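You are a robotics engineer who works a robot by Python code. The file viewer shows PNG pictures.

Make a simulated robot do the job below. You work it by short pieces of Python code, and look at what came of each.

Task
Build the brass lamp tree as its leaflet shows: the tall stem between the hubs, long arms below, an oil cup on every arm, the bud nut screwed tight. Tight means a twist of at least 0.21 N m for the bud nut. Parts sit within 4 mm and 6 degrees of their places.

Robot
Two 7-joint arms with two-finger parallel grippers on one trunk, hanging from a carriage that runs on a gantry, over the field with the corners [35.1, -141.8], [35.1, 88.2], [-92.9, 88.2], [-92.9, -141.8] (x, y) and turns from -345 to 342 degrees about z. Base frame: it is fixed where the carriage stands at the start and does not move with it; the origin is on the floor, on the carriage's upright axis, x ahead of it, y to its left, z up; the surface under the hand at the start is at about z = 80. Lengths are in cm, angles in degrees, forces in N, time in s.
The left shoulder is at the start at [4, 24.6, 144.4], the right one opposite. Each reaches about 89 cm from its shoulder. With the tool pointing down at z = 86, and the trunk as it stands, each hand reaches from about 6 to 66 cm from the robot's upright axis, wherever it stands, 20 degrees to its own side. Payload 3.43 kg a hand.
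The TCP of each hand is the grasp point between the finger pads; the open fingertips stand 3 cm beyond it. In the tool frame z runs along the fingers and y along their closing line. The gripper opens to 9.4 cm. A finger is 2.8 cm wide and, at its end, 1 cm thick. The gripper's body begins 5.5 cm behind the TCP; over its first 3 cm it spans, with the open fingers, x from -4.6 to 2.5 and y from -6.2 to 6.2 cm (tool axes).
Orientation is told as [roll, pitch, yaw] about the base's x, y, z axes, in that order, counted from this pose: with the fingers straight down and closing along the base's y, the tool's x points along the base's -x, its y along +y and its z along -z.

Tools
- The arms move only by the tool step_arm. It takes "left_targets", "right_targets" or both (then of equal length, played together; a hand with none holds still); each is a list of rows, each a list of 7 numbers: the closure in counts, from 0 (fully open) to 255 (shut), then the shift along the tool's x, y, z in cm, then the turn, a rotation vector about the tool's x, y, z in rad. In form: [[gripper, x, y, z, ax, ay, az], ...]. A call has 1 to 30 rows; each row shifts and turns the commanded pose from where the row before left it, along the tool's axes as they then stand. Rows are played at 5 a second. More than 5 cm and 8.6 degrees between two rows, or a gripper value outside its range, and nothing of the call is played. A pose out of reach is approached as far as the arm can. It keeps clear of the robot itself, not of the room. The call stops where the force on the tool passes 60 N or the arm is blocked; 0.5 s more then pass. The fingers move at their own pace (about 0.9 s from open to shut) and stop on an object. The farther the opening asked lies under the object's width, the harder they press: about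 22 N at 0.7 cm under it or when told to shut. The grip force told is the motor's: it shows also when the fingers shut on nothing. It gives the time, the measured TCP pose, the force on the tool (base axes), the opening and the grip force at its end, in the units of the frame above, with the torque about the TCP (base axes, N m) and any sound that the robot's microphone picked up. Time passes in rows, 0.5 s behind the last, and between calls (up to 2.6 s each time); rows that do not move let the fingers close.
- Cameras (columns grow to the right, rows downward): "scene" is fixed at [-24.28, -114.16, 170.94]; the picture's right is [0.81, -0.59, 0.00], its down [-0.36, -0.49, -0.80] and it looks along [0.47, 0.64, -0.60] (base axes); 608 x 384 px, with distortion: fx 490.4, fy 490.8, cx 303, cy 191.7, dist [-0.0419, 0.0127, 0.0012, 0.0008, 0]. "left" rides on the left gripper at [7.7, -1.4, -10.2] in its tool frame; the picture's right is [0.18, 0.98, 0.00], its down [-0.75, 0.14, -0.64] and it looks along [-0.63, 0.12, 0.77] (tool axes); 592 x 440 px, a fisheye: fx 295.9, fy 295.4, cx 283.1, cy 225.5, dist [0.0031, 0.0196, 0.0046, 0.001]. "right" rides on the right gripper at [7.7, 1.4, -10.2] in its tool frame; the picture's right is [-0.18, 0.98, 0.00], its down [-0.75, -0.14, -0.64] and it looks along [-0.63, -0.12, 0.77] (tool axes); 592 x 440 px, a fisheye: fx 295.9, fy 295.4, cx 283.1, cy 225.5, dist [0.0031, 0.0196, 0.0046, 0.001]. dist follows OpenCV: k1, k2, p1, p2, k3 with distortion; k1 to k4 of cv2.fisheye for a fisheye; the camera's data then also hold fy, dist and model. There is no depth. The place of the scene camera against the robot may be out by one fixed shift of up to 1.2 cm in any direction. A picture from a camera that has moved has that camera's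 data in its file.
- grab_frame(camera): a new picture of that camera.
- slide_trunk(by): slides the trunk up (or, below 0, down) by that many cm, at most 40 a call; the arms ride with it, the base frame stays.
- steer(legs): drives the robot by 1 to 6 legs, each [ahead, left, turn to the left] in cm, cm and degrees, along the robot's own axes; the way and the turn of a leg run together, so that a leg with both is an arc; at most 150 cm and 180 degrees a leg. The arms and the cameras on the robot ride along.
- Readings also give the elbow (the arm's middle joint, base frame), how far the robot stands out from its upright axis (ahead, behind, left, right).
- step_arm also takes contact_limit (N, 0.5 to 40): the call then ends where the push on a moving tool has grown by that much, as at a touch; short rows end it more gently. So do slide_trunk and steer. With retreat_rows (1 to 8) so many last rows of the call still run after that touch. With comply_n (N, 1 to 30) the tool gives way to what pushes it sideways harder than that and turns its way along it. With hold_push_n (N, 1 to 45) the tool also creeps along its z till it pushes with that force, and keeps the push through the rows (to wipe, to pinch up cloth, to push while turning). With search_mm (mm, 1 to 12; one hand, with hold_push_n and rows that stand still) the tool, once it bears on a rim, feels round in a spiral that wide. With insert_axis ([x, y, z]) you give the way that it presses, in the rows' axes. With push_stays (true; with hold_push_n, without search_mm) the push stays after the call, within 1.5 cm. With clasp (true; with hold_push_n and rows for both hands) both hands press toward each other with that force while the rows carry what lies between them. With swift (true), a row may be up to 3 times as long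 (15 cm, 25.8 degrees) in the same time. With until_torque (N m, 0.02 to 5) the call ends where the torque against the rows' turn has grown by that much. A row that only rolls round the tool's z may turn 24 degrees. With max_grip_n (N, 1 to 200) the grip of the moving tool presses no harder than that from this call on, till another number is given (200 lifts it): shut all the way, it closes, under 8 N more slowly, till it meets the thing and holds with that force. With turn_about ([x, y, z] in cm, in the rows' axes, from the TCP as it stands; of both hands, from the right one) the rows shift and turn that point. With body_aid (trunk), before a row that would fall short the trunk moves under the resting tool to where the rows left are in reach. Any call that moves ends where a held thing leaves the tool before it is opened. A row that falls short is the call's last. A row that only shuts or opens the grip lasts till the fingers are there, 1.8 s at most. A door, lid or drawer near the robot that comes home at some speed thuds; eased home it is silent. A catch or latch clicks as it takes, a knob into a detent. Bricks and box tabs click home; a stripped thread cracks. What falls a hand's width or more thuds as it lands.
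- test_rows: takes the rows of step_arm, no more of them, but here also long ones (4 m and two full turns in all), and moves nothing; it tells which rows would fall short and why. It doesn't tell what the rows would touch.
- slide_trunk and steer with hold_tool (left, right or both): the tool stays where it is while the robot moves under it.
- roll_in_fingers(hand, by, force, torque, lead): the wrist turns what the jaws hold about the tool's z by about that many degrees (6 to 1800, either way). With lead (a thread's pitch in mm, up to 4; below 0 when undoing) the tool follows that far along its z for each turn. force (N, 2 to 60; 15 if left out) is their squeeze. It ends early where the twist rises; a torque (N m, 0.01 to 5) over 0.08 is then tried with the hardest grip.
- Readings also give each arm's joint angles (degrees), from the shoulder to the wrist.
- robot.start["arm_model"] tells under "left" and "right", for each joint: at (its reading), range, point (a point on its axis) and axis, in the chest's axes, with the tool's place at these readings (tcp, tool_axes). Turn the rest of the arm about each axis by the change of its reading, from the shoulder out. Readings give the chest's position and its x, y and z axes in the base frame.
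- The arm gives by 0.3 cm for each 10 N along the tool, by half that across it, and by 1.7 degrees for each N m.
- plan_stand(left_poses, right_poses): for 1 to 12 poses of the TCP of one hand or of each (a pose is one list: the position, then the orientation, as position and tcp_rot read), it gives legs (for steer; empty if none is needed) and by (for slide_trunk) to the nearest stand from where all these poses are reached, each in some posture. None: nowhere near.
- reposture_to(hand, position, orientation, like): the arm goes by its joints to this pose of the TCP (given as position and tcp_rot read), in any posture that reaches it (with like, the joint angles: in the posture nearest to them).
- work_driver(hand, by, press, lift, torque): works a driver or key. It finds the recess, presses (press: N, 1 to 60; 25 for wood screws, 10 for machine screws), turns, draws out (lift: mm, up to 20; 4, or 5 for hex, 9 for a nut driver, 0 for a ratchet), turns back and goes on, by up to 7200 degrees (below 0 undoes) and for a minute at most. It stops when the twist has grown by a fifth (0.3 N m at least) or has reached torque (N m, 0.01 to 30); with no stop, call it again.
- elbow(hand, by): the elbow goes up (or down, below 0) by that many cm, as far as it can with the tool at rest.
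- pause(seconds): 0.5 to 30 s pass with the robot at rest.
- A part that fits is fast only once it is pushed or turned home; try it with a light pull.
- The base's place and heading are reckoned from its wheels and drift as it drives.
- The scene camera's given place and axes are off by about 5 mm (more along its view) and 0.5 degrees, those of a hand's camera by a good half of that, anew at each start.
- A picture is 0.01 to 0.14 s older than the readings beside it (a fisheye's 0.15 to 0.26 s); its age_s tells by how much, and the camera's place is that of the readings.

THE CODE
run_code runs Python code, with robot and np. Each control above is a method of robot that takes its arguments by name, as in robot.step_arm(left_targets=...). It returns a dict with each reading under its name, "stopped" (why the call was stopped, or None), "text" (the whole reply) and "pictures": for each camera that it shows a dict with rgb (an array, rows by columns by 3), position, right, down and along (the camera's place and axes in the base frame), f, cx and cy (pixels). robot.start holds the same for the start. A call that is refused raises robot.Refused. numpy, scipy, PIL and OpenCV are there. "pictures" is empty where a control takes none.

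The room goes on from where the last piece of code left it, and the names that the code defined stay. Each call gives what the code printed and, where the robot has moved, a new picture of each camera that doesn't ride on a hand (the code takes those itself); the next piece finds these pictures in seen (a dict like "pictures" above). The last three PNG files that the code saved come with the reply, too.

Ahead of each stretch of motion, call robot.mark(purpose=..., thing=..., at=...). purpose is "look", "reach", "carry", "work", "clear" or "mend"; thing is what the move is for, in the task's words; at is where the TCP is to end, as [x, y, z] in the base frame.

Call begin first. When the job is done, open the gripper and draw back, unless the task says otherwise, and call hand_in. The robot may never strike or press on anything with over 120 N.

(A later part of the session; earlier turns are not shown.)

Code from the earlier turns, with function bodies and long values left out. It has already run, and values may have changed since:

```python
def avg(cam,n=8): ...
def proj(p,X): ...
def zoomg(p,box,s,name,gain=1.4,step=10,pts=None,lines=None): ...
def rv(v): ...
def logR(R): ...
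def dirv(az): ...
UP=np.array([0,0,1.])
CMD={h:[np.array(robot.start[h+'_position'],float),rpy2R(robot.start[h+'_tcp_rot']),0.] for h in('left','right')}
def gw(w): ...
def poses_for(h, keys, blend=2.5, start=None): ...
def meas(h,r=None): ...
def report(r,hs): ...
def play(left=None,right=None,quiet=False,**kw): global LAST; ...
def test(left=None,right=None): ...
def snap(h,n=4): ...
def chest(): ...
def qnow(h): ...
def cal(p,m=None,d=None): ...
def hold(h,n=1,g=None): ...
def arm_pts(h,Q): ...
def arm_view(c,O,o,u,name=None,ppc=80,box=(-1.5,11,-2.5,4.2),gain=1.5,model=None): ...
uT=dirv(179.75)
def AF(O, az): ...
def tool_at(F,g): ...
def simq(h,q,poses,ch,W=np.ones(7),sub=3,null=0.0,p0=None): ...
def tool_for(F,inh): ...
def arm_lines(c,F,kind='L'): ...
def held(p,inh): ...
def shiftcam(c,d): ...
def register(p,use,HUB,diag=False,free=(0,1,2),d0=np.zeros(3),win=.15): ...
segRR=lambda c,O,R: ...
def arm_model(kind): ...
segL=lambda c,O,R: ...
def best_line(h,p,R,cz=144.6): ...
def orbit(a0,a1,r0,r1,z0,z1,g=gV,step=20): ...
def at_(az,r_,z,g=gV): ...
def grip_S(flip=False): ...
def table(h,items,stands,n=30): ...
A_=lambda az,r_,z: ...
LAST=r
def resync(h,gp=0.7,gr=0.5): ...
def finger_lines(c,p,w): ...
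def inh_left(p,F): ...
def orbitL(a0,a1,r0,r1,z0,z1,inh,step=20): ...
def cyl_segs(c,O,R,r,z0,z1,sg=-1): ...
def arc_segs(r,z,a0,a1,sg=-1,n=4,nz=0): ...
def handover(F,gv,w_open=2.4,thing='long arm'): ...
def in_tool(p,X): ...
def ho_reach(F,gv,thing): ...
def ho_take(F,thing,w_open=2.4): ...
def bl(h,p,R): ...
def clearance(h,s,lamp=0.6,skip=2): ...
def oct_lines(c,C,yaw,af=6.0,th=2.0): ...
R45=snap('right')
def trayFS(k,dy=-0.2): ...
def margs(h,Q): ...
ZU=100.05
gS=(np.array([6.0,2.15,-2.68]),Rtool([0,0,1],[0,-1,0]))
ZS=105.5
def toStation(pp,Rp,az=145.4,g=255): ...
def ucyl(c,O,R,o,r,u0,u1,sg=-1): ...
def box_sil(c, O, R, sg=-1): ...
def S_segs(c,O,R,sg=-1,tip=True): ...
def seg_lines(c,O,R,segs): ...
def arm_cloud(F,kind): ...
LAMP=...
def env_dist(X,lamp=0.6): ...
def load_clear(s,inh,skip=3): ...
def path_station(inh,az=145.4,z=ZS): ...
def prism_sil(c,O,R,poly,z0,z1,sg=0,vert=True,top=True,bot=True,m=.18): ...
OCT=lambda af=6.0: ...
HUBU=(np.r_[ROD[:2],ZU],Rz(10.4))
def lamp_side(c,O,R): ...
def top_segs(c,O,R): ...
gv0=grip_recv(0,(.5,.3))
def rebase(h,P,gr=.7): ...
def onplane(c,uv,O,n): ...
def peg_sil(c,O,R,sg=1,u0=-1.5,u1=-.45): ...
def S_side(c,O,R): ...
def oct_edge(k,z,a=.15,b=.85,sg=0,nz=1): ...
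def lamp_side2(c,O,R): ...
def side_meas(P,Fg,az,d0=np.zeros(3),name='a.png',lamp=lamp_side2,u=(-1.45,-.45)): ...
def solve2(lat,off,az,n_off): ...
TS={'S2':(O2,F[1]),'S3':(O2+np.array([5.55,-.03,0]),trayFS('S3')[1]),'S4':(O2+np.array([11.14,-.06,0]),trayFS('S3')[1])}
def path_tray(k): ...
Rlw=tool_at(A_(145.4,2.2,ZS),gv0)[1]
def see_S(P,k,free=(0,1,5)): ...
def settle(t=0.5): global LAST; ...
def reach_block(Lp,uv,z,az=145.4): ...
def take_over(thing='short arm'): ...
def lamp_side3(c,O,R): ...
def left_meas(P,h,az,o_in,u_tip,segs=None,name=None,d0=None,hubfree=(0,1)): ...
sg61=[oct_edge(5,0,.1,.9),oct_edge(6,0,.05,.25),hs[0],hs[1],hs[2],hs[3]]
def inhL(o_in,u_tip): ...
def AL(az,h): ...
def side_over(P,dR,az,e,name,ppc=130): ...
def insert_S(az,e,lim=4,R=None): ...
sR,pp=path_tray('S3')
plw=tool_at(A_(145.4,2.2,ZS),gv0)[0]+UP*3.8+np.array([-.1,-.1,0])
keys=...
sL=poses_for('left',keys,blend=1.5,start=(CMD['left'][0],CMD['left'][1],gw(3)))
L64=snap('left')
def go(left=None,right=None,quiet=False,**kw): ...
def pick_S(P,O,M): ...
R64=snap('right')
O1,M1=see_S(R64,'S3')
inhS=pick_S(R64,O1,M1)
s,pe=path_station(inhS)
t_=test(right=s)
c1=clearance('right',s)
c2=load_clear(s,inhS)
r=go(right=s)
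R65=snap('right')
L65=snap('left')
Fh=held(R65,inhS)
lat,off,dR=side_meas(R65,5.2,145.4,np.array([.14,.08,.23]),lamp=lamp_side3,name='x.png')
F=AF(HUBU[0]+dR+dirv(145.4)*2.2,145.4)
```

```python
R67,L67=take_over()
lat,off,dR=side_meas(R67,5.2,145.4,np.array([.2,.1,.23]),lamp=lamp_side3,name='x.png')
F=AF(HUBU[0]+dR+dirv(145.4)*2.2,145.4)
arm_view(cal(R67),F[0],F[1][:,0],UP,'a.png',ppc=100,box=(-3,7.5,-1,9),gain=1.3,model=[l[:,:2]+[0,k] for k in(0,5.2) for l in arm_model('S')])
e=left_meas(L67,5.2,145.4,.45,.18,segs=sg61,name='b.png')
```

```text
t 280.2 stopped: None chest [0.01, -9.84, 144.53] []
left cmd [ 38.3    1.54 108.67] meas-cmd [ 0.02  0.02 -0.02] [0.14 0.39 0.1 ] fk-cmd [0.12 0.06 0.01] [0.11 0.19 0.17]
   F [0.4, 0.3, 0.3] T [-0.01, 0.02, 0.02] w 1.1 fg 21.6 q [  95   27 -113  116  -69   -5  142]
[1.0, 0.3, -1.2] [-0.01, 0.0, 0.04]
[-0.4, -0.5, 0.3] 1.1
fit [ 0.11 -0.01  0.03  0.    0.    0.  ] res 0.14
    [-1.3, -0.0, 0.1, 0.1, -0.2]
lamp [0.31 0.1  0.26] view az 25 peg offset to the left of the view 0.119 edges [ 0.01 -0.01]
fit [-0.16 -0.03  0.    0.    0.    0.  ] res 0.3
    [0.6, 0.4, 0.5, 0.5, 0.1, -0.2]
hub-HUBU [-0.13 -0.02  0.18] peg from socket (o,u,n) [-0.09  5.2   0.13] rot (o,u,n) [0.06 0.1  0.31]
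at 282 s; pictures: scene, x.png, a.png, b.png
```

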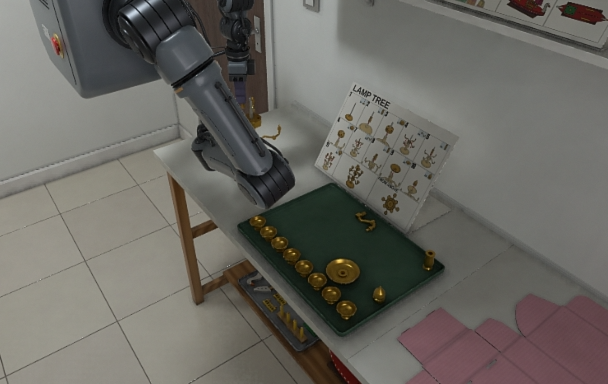

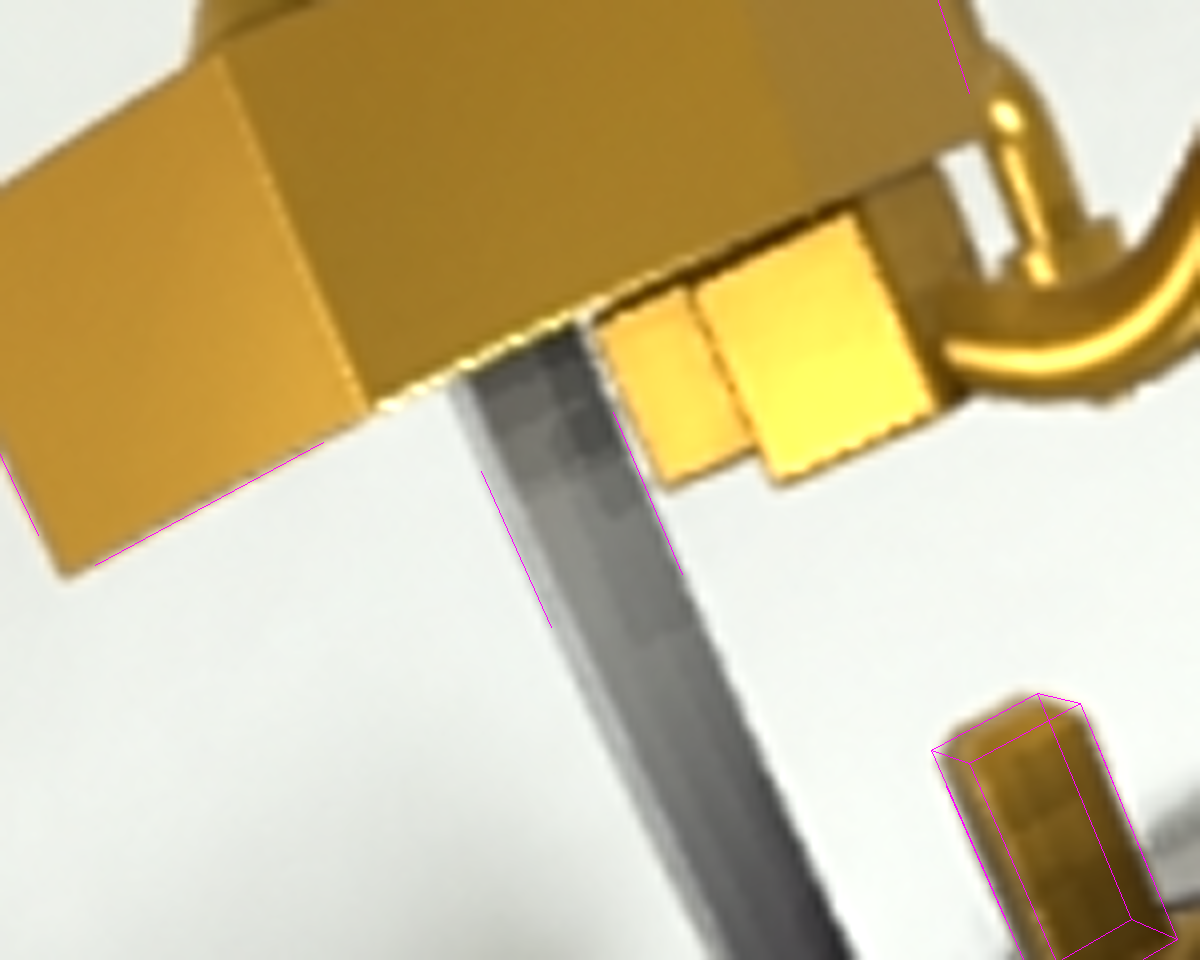

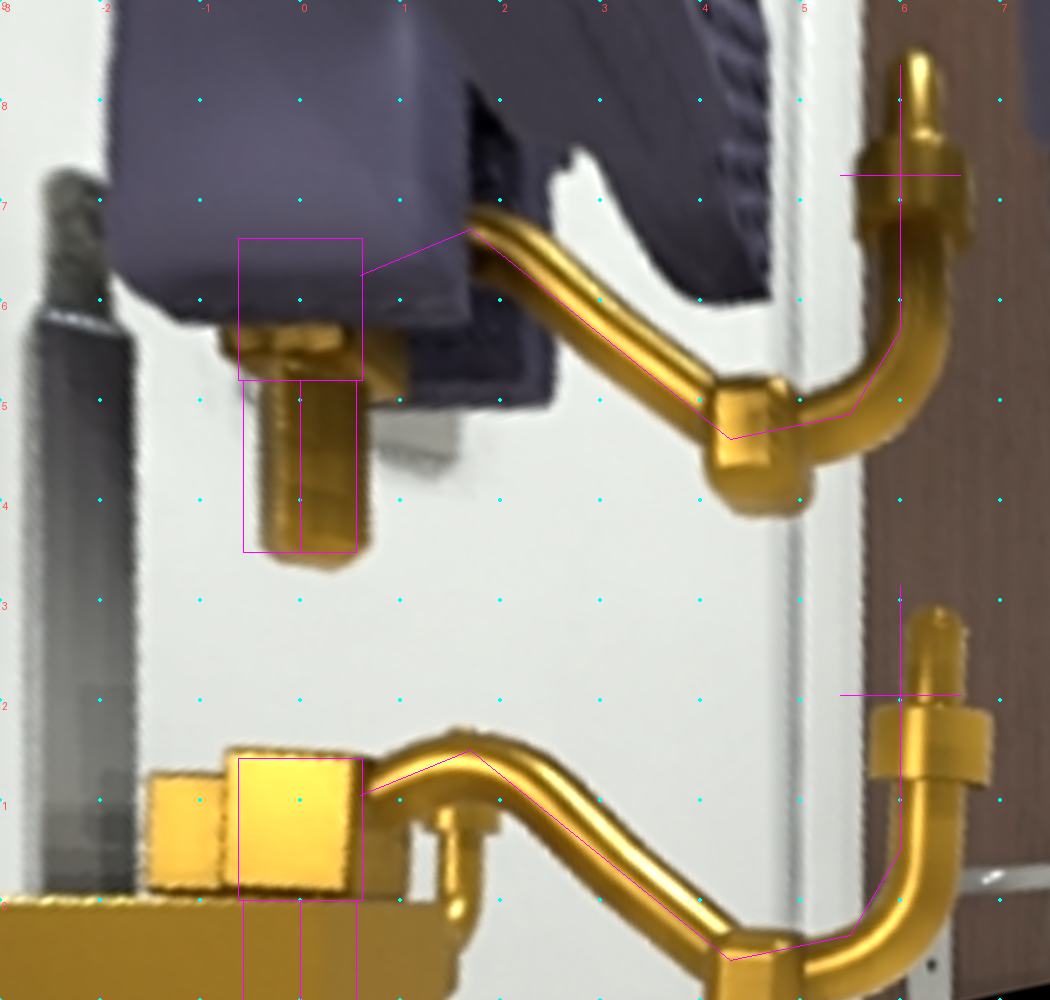

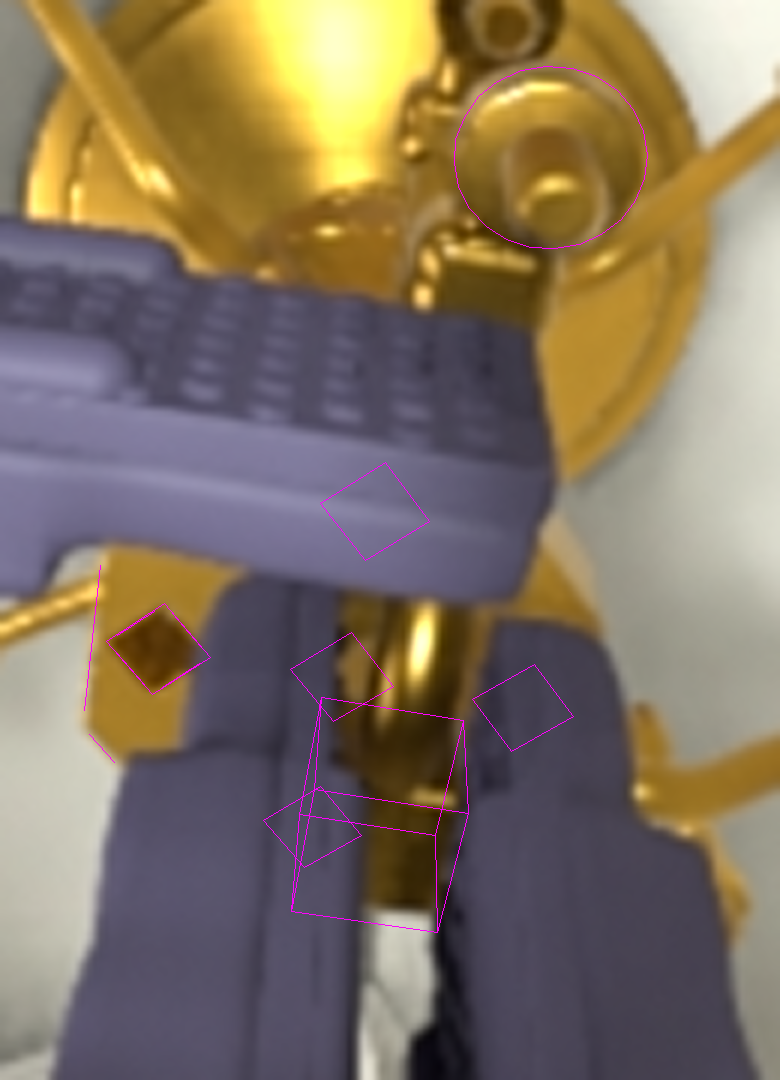

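```python
rebase('left',L67,.5); rebase('right',R67,0)
inl=inhL(.45,.3); hubL=HUBU[0]+np.array([-.13,-.06,.08])
keys=[(*tool_for(AL(az,h),inl),None,v) for az,h,v in[(a,5.2,2) for a in(130,115,100,85,70,55,40)]+[(25,4.9,2),(10,4.4,2),(-5,3.8,2),(-20,3.2,2),(-34.6,2.7,2),(-34.6,2.4,.5)]]
sL=poses_for('left',keys,blend=1.5)
pr=CMD['right'][0]-CMD['right'][1][:,2]*4.5
sR=poses_for('right',[(pr,None,None,2.0)],blend=1.5)
t_=test(left=sL,right=sR); clearance('left',sL); c2=load_clear(sL,inl,0)
assert 'every row' in t_['text']
robot.mark(purpose='carry',thing='short arm',at=[float(v) for v in sL[-1][0]])
r=go(left=sL,right=sR)
R68=snap('right',6); L68=snap('left',6)
def lamp_side4(c,O,R): return prism_sil(c,O,R,OCT(),-2,0,sg=1,bot=False,top=False,m=.3)[:]+[s for s in lamp_side3(c,O,R)[:-2] if abs(s[0][2]-s[1][2])<.1]
lat,off,dR=side_meas(R68,2.4,325.4,np.array([.14,.09,.25]),lamp=lamp_side4,name='a.png')
e=left_meas(L68,2.4,325.4,.45,.3,name='b.png')
side_over(R68,dR,325.4,e,'c.png',150)
```

```text
test n=25: every row is in reach
left min clearance 4.6 row 24 point 10 [ 38.8   1.  111.3] end q [ 106.   11. -134.  105.  -47.    5.  -35.    0.]
load clearance [1.  1.1 1.1 1.  1.  1.  1.  1.  1.  0.9 0.9 0.9 0.9 0.9 0.9 0.9 0.9 0.9 0.9 0.9 0.9 0.9 0.9 0.6 0.5]
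t 287.4 stopped: None chest [-0.0, -9.92, 144.07] []
left cmd [ 42.56  -1.57 105.83] meas-cmd [-0.03  0.09 -0.05] [ 0.06  0.08 -0.3 ] fk-cmd [0.02 0.18 0.03] [ 0.11 -0.01 -0.03]
   F [0.1, -0.1, 0.0] T [0.03, 0.03, 0.01] w 1.1 fg 22.5 q [ 102   15 -128  105  -54    3  -38]
right cmd [ 29.75  -1.24 107.65] meas-cmd [-0.07  0.04 -0.15] [ 0.3  -0.03 -0.  ] fk-cmd [-0.05  0.07 -0.22] [0.24 0.   0.07]
   F [-0.2, -0.3, -0.1] T [0.01, 0.0, 0.0] w 2.79 fg 0.0 q [ 21  33 -96 113  38  -1  21]
fit [-0.04 -0.03 -0.02  0.    0.    0.  ] res 0.09
    [-0.0, -0.0, -0.1, 0.2]
lamp [0.11 0.05 0.23] view az 21 peg offset to the left of the view 0.157 edges [ 0.01 -0.01]
fit [0.01 0.13 0.   0.   0.   0.  ] res 0.38
    [-0.7, 0.6, 0.1, 0.1, 0.4, -0.4]
hub-HUBU [-0.1  -0.09  0.08] peg from socket (o,u,n) [-0.08  2.4  -0.1 ] rot (o,u,n) [ 0.07 -0.14 -0.02]
at 287 s; pictures: scene, a.png, b.png, c.png
```

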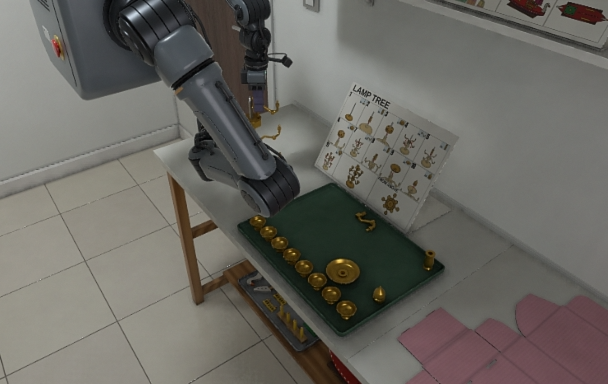

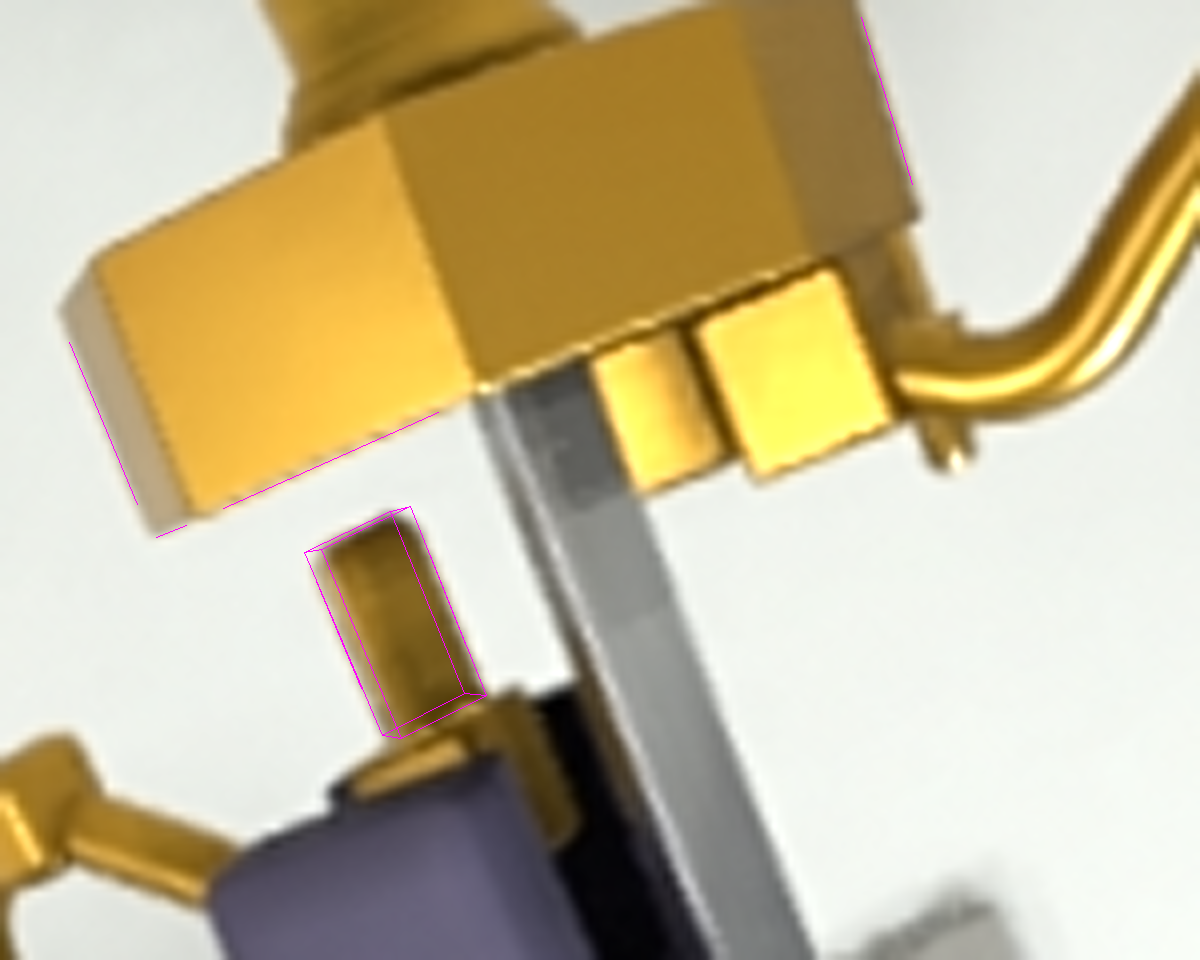

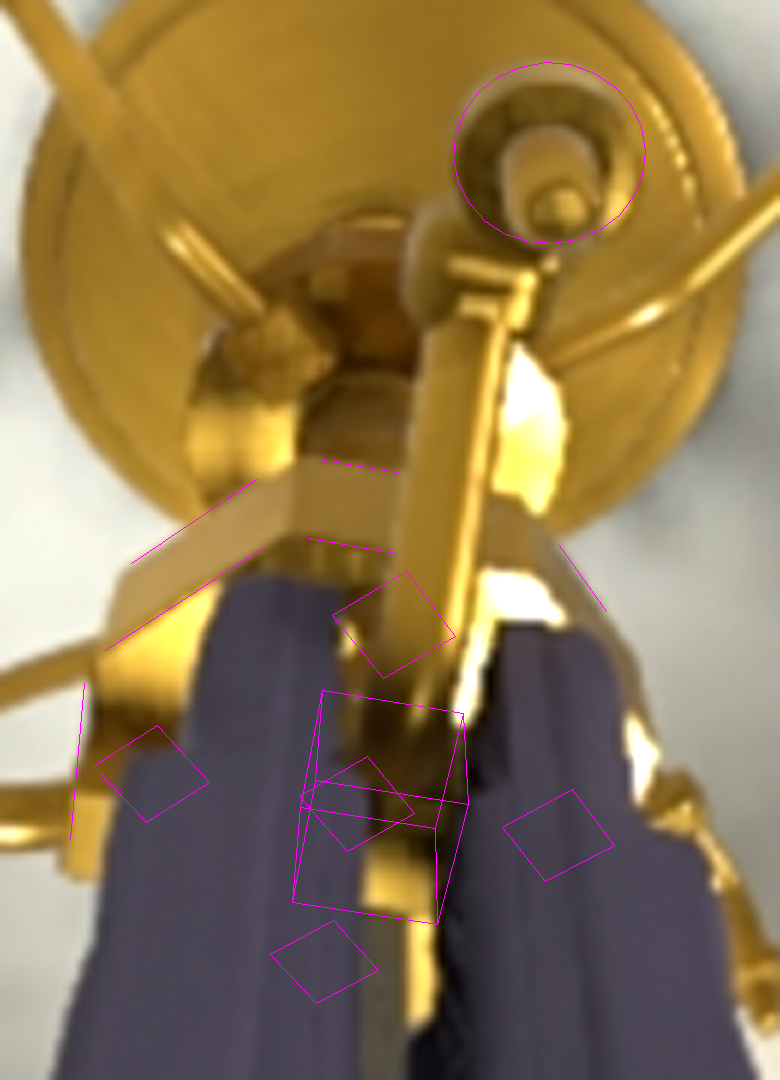

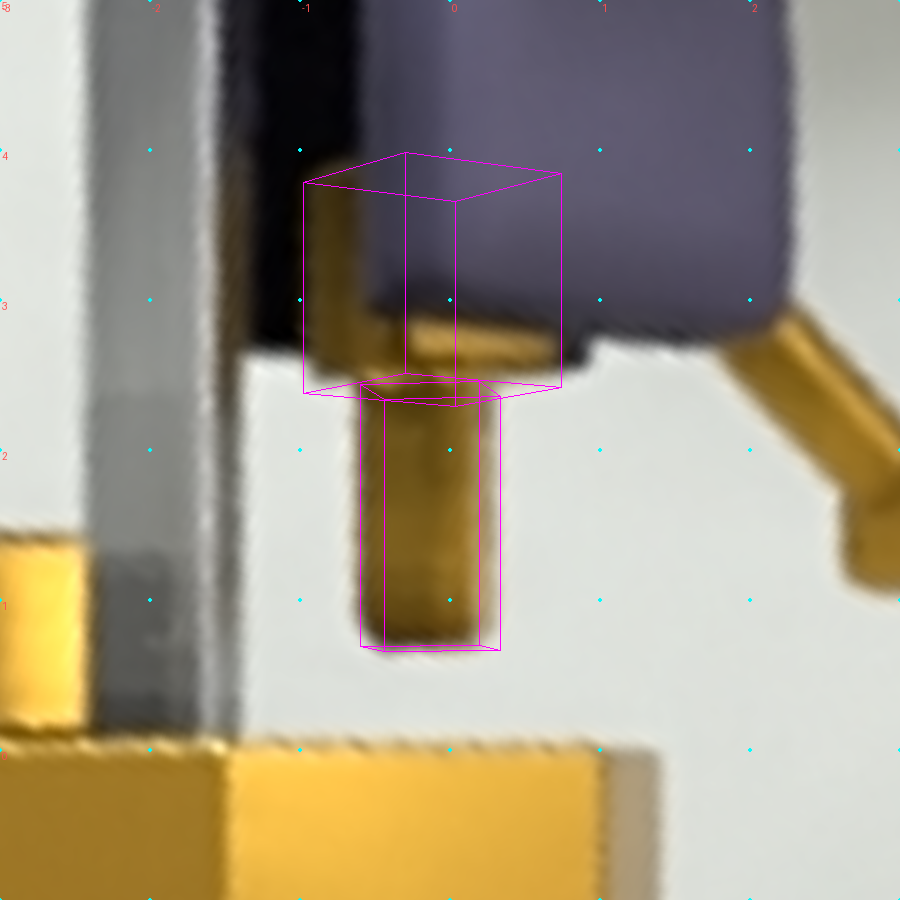

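```python
r=insert_S(325.4,(-.08,2.46,-.11))
settle(); R69=snap('right',4); side_over(R69,dR,325.4,np.array([0,0,0]),'a.png',150)
```

```text
t 292.2 stopped: stopped in row 22 (left hand): the force on the tool changed by as much as was asked; the commanded pose now lies on the row's line, as far along as the tool got chest [-0.0, -9.92, 144.06] []
left cmd [ 42.56  -1.71 103.41] meas-cmd [-0.03  0.14  0.  ] [ 0.06  0.08 -0.3 ] fk-cmd [ 0.04  0.08 -0.  ] [ 0.1  -0.01 -0.12]
   F [0.6, 0.6, -0.1] T [0.01, 0.0, 0.02] w 1.1 fg 21.9 q [  99   14 -129  102  -52    1  -39]
moved [ 0.   -0.14 -2.42] of [ 0.   -0.14 -2.91]
at 293 s; pictures: scene, a.png
```

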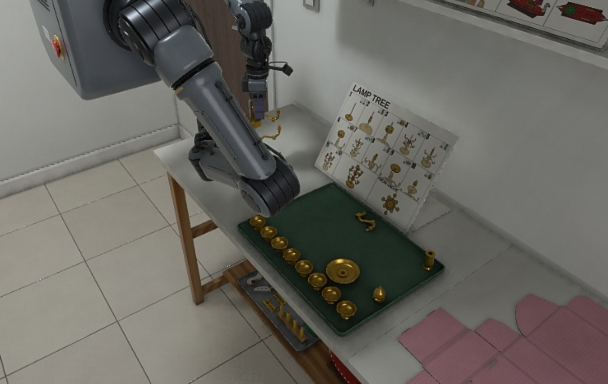

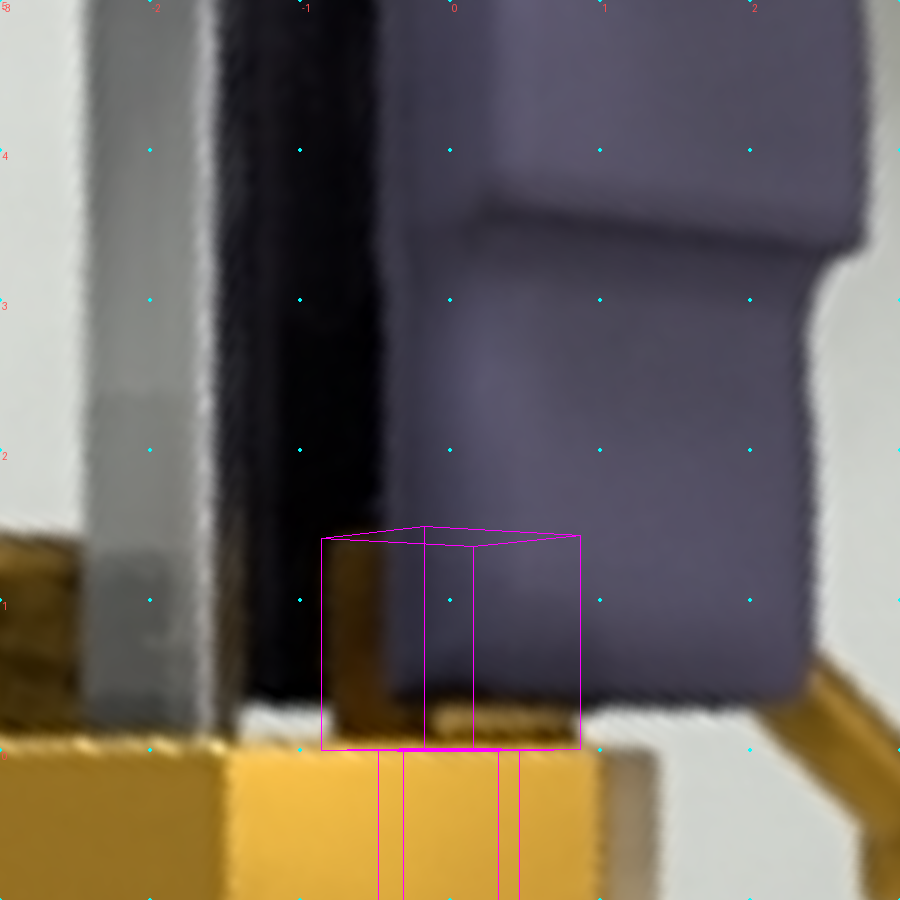

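```python
LAMP.append(arm_cloud(A_(325.4,2.2,ZU),'S'))
resync('left'); resync('right')
sR,pp=path_tray('S4')
plw2,Rlw2=tool_at(A_(-124.6,2.2,ZS),gv0); plw2=plw2+UP*3.8+np.array([-.1,-.1,0])
keys=[(CMD['left'][0]+UP*2.5,None,gw(3.2),1.5)]+[(*tool_at(A_(az,2.2,z),gv0),None,2.0,6.0) for az,z in[(-64.6,105.5),(-94.6,107.8)]]+[(plw2,Rlw2,None,2.0,6.0)]
sL=poses_for('left',keys,blend=1.5,start=(CMD['left'][0],CMD['left'][1],gw(3)))
t_=test(left=sL,right=sR); c1=clearance('right',sR); clearance('left',sL)
Q=simq('right',qnow('right'),sR+[(pp,sR[-1][1],0)],chest())
def path_station2(p0,R0_,inh,az=235.4,z=ZS,via=(38,-24,103)):
    F=A_(az,2.2,z); Re=tool_at(F,gS)[1]; pe=F[0]-Re@inh[0]; Rm=rv(logR(Re@R0_.T)*0.6)@R0_
    return poses_for('right',[(p0+UP*4,None,None,2.5),(np.array(via),Rm,None),(pe-Re[:,2]*2+F[1][:,0]*4+UP*.8,Re,None),(pe,Re,None,2.0)],start=(p0,R0_,255)),pe
for via in [(38,-24,103),(42,-26,103),(40,-28,100)]:
    s2,pe=path_station2(pp,sR[-1][1],inhS,via=via); Q2=simq('right',Q[-1,:7],s2,chest()); X,rad,_,_=arm_pts('right',Q2[:,:7]); D=(env_dist(X)-rad)[:,2:]
    print(via,len(s2),Q2[-1].round(),round(margs('right',Q2)),Q2[:,7].max().round(2),D.min().round(1),np.unravel_index(D.argmin(),D.shape)); load_clear(s2,inhS)
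```

```text
test n=22: every row is in reach
right min clearance 2.3 row 21 point 13 [ 60.5 -43.4  98.6] end q [  74.   34. -125.   65.  -44.    4.  -52.    0.]
left min clearance 2.8 row 0 point 10 [ 38.8   1.  109.4] end q [ 119.   11. -133.  118.  -45.   10. -115.    0.]
(38, -24, 103) 19 [  74.   -6. -137.   42.  -67.  110.  -21.    0.] 0 0.0 1.2 (np.int64(0), np.int64(11))
load clearance [ 6.2  8.1 10.  11.9 11.7  9.6  8.2  7.7  7.8  8.6  6.9  5.7  4.1  2.4  1.4  1. ]
(42, -26, 103) 19 [  74.   -8. -142.   41.  -69.  114.  -25.    0.] 0 0.0 1.2 (np.int64(0), np.int64(11))
load clearance [ 6.2  8.1 10.  11.9 13.3 11.6  9.8  8.5  7.8  8.2  7.3  5.8  4.2  2.4  1.4  1. ]
(40, -28, 100) 19 [  74.   -8. -142.   41.  -69.  114.  -25.    0.] 0 0.0 1.2 (np.int64(0), np.int64(11))
load clearance [ 5.8  7.2  8.7 10.3 11.8 12.2 10.3  8.3  7.1  7.2  7.4  5.7  4.2  2.4  1.4  1. ]
at 293 s; pictures: scene
```

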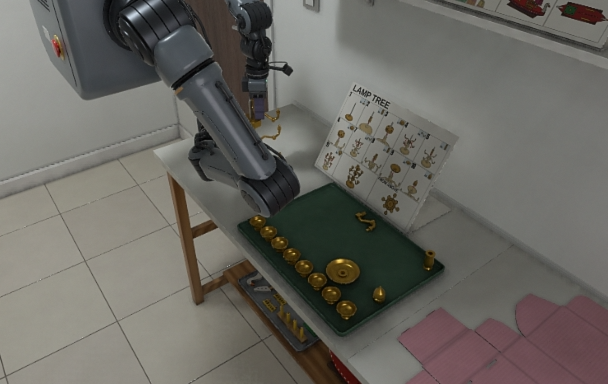

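```python
Sc=avg('scene',6); cs=cal(Sc); t,R=meas('left')
box=[t+R@np.array([x,y,z]) for x,y,z in [(7.7,-1.4,-10.2)]]
ls=[proj(cs,[t+R@np.array([x,-1.4,z]) for z in(-7,-15)]) for x in(8,10,12)]+[proj(cs,[t+R@np.array([x,-1.4,z]) for x in(5,13)]) for z in(-8,-10,-12,-14)]
zoomg(Sc,(230,30,320,120),10,'a.png',pts=proj(cs,box),lines=ls,step=0,gain=1.6)
# leaflet plane check: bottom edge and side edges seen from the scene and hand cameras
def leaf(y,z): return np.array([58+(z-80)*11.5/30,y,z])
zoomg(Sc,(290,60,490,250),5,'b.png',lines=[proj(cs,[leaf(-8.5,80),leaf(-8.5,108),leaf(-50,108),leaf(-50,80),leaf(-8.5,80)])],step=10)
c=cal(R45); zoomg(R45,(296,0,592,220),4,'c.png',lines=[proj(c,[leaf(-8.5,z) for z in np.linspace(108,80,20)]+[leaf(y,80) for y in np.linspace(-8.5,-50,20)])],step=0)
```

```text
at 293 s; pictures: a.png, b.png, c.png
```

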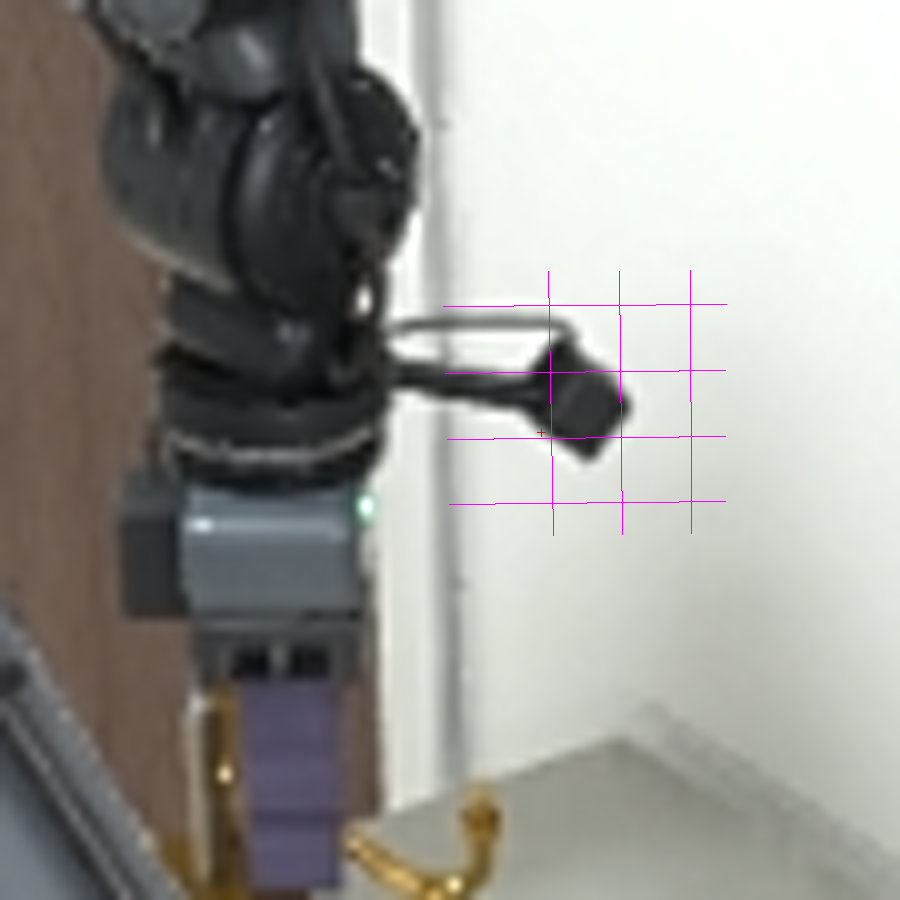

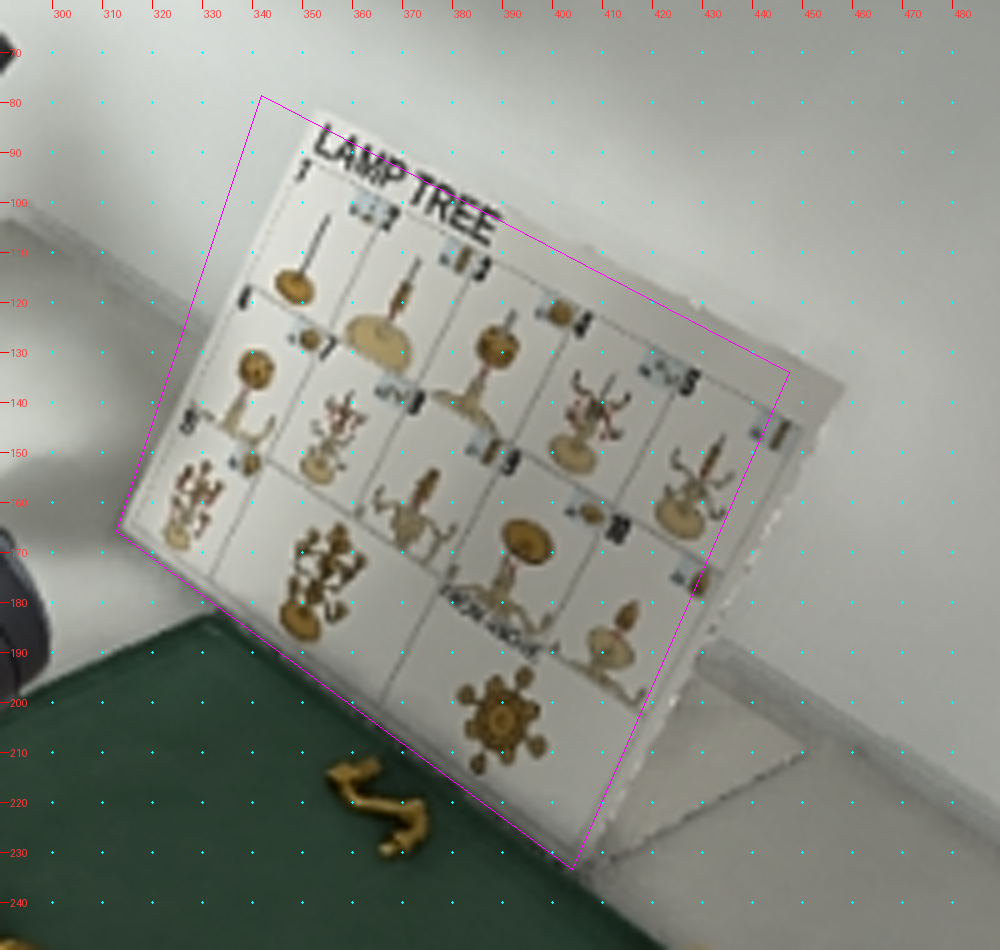

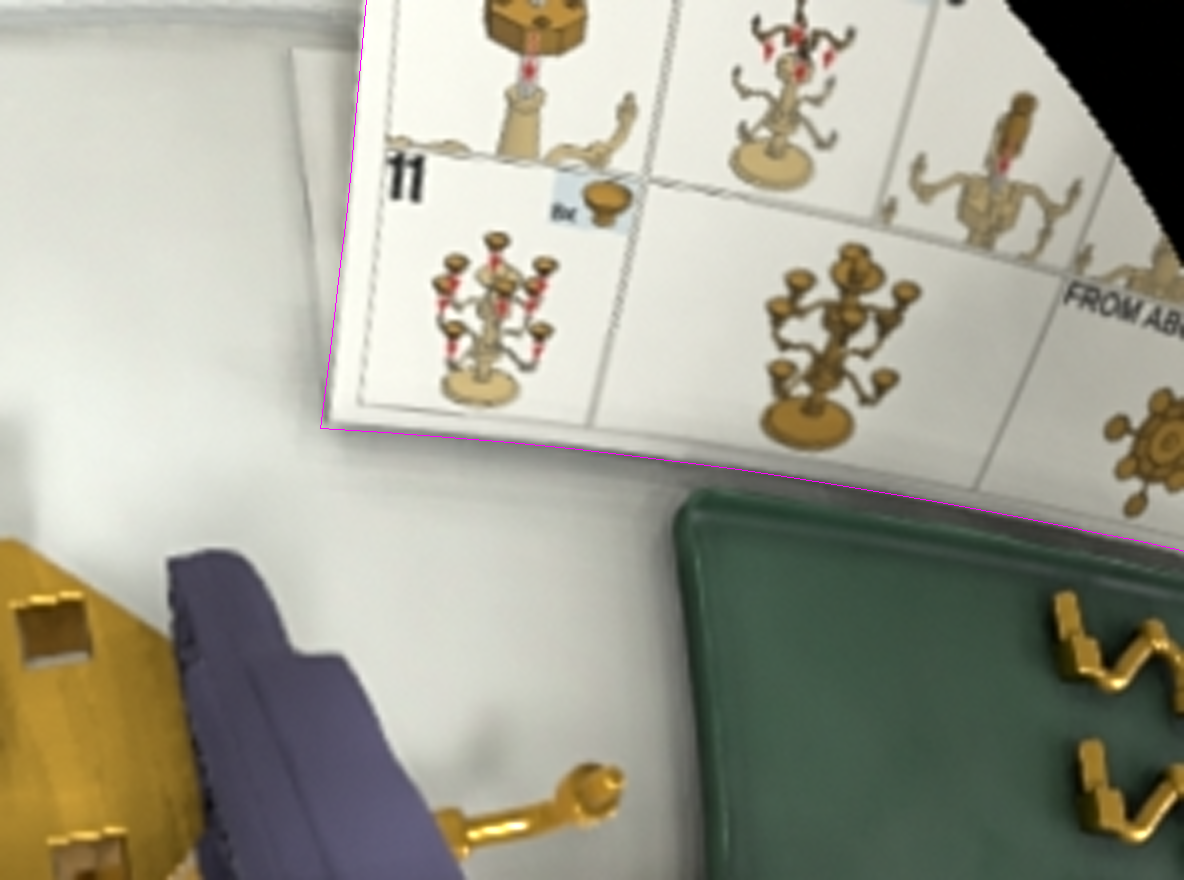

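```python
for az in (235.4,222,210,198):
    s2,pe=path_station2(pp,sR[-1][1],inhS,az=az,via=(38,-25,103)); Q2=simq('right',Q[-1,:7],s2,chest()); X,rad,_,_=arm_pts('right',Q2[:,:7]); D=(env_dist(X)-rad)[4:,2:]
    print(az,len(s2),Q2[-1].round(),round(margs('right',Q2)),Q2[:,7].max().round(2),D.min().round(1),np.unravel_index(D.argmin(),D.shape),bl('left',*tool_at(A_(az,2.2,ZS),gv0)))
```

```text
235.4 19 [  74.   -6. -137.   42.  -67.  110.  -21.    0.] 1 0.0 2.4 (np.int64(14), np.int64(4)) [ 106   16 -125  114  -56    2 -121] m22
222 19 [ 58.  17. -90.  62. -71.  68.  -4.   0.] 9 0.0 3.8 (np.int64(14), np.int64(10)) [ 104   18 -123  115  -59    1 -135] m24
210 20 [ 46.  28. -78.  81. -50.  53.  17.   0.] 17 0.0 4.1 (np.int64(0), np.int64(11)) [ 105   18 -124  116  -58    1 -146] m23
198 21 [ 38.  35. -76.  93. -32.  42.  28.   0.] 21 0.0 4.1 (np.int64(0), np.int64(11)) [  99   22 -118  116  -64   -2 -161] m11
at 293 s; pictures: none, as the robot has not moved
```

```python
AZ4=212.
plw2,Rlw2=tool_at(A_(AZ4,2.2,ZS),gv0); plw2=plw2+UP*3.8+np.array([-.1,-.1,0])
keys=[(CMD['left'][0]+UP*2.5,None,gw(3.2),1.5)]+[(*tool_at(A_(az,2.2,z),gv0),None,2.0,6.5) for az,z in[(-64.6,105.5),(-94.6,107.5),(-122,108.5)]]+[(plw2,Rlw2,None,2.0,6.5)]
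sL=poses_for('left',keys,blend=1.5,start=(CMD['left'][0],CMD['left'][1],gw(3)))
t_=test(left=sL,right=sR); c1=clearance('right',sR); clearance('left',sL)
assert 'every row' in t_['text'] and c1>.5
robot.mark(purpose='clear',thing='short arm',at=[float(v) for v in plw2])
r=play(left=hold('left',1,gw(3.0)),quiet=True); assert r['left_grip_width']>2.5
robot.mark(purpose='reach',thing='short arm',at=[float(v) for v in pp])
r=go(left=sL,right=sR)
R70=snap('right'); L70=snap('left')
O1,M1=see_S(R70,'S4')
zoomg(L70,(160,0,420,260),4,'b.png',step=0)
```

```text
test n=22: every row is in reach
right min clearance 2.3 row 21 point 13 [ 60.5 -43.4  98.6] end q [  74.   34. -125.   65.  -44.    4.  -52.    0.]
left min clearance 2.8 row 0 point 10 [ 38.8   1.  109.4] end q [ 121.   10. -136.  120.  -42.   10. -137.    0.]
t 298.8 stopped: None chest [-0.06, -9.91, 144.27] []
left cmd [ 38.12  -1.54 112.6 ] meas-cmd [-0.11  0.05 -0.08] [ 0.05 -0.08  0.  ] fk-cmd [-0.17  0.01  0.04] [ 0.01 -0.08 -0.03]
   F [-0.1, -0.1, 0.2] T [-0.01, -0.01, 0.0] w 3.21 fg 0.2 q [ 116   14 -130  120  -49    7 -139]
right cmd [ 50.5  -43.35  87.09] meas-cmd [-0.03 -0.06  0.1 ] [ 0.1   0.2  -0.05] fk-cmd [-0.09 -0.07  0.12] [0.17 0.11 0.08]
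   F [0.6, -0.8, -0.7] T [0.04, 0.01, -0.01] w 2.49 fg 0.1 q [  73   34 -124   65  -44    4  -53]
fit [ 0.06 -0.05  0.    0.    0.    0.22] res 0.36
    [0.2, 0.4, 0.3, -0.6, -0.1, -0.5, 0.5, -0.0, -0.4, -0.1, -0.3]
[0.05 0.04 0.  ]
at 299 s; pictures: scene, a.png, b.png
```

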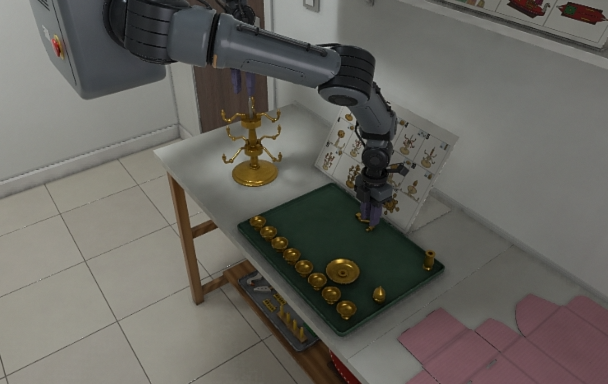

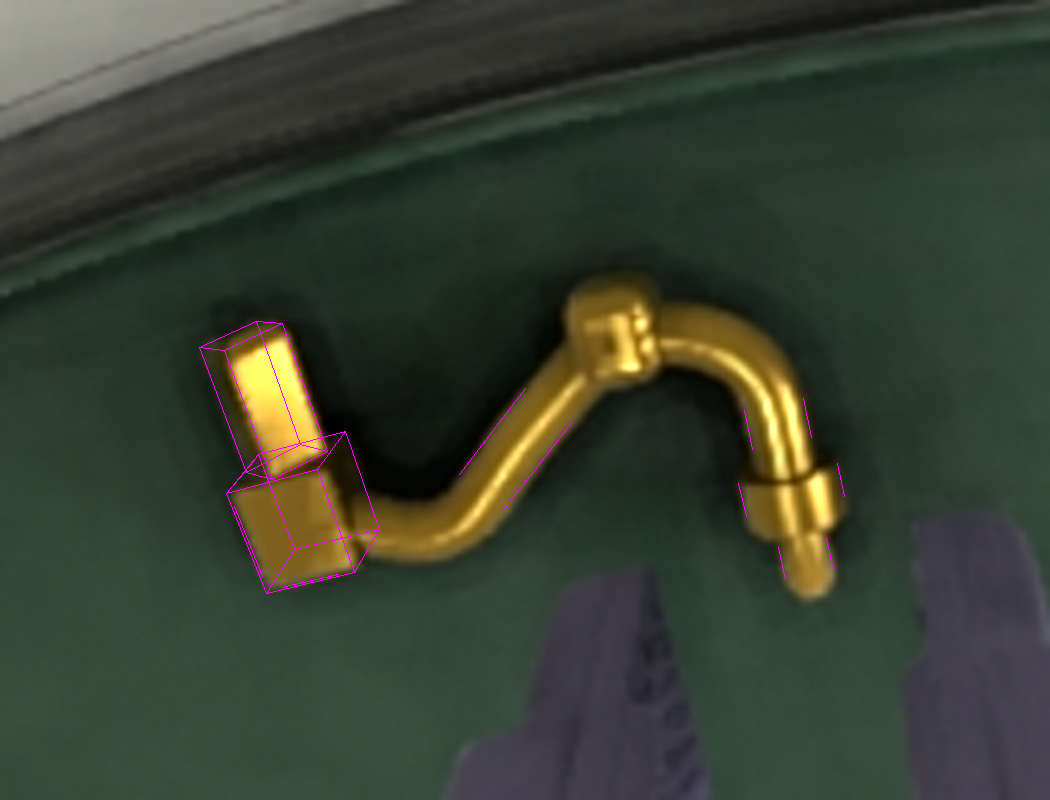

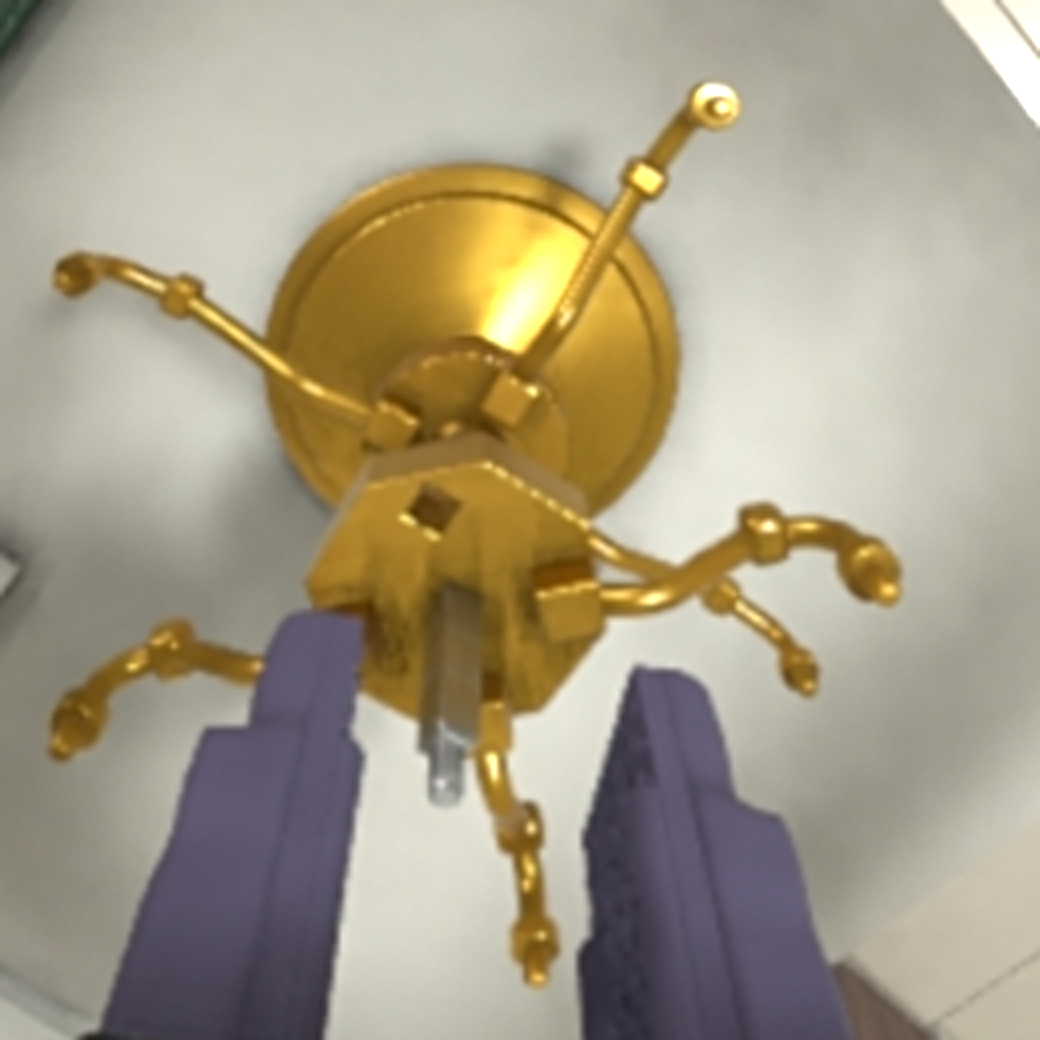

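```python
inhS=pick_S(R70,O1,M1)
assert 1.0<LAST['right_grip_width']<1.25
s,pe=path_station2(CMD['right'][0],CMD['right'][1],inhS,az=AZ4,via=(38,-25,103))
t_=test(right=s); c1=clearance('right',s); c2=load_clear(s,inhS)
assert 'every row' in t_['text'] and min(c1,c2)>.4
robot.mark(purpose='carry',thing='short arm',at=[float(v) for v in pe])
r=go(right=s)
R71=snap('right'); L71=snap('left')
Fh=held(R71,inhS); print(Fh[0],A_(AZ4,2.2,ZS)[0])
F=AF(HUBU[0]+dirv(AZ4)*2.2,AZ4)
arm_view(cal(R71),F[0],F[1][:,0],UP,'b.png',ppc=90,box=(-6,7.5,-2.5,9),gain=1.3,model=[l[:,:2]+[0,k] for k in(5.45,) for l in arm_model('S')])
zoomg(L71,(240,130,310,200),12,'c.png',lines=arm_lines(cal(L71),Fh,'S')[:12],step=10)
```

```text
t 301.7 stopped: None chest [-0.06, -9.91, 144.27] []
right cmd [ 50.53 -43.31  83.62] meas-cmd [-0.05  0.07 -0.27] [-0.2  -0.3   0.05] fk-cmd [-0.12  0.16 -0.17] [-0.07 -0.11  0.13]
   F [-0.1, -0.3, -0.6] T [-0.02, -0.01, -0.04] w 1.1 fg 21.5 q [  68   30 -125   57  -41    6  -54]
test n=20: every row is in reach
right min clearance 1.2 row 0 point 13 [ 60.5 -43.4  95.6] end q [ 47.  26. -78.  77. -55.  55.  13.   0.]
load clearance [ 6.1  7.9  9.6 11.4 13.3 11.7 10.2  9.1  8.4  8.4  8.4  6.7  5.5  4.1  2.5  1.4  1.1]
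t 306.5 stopped: None chest [-0.01, -9.94, 144.06] []
right cmd [ 34.99  -6.62 107.66] meas-cmd [ 0.04  0.21 -0.01] [-0.05  0.08  0.  ] fk-cmd [ 0.02  0.26 -0.09] [-0.11  0.1  -0.15]
   F [0.0, -0.9, -0.7] T [-0.02, 0.03, -0.02] w 1.1 fg 22.2 q [ 47  26 -78  78 -54  54  14]
[ 38.69  -1.01 105.46] [ 38.64  -1.18 105.5 ]
at 307 s; pictures: scene, b.png, c.png
```

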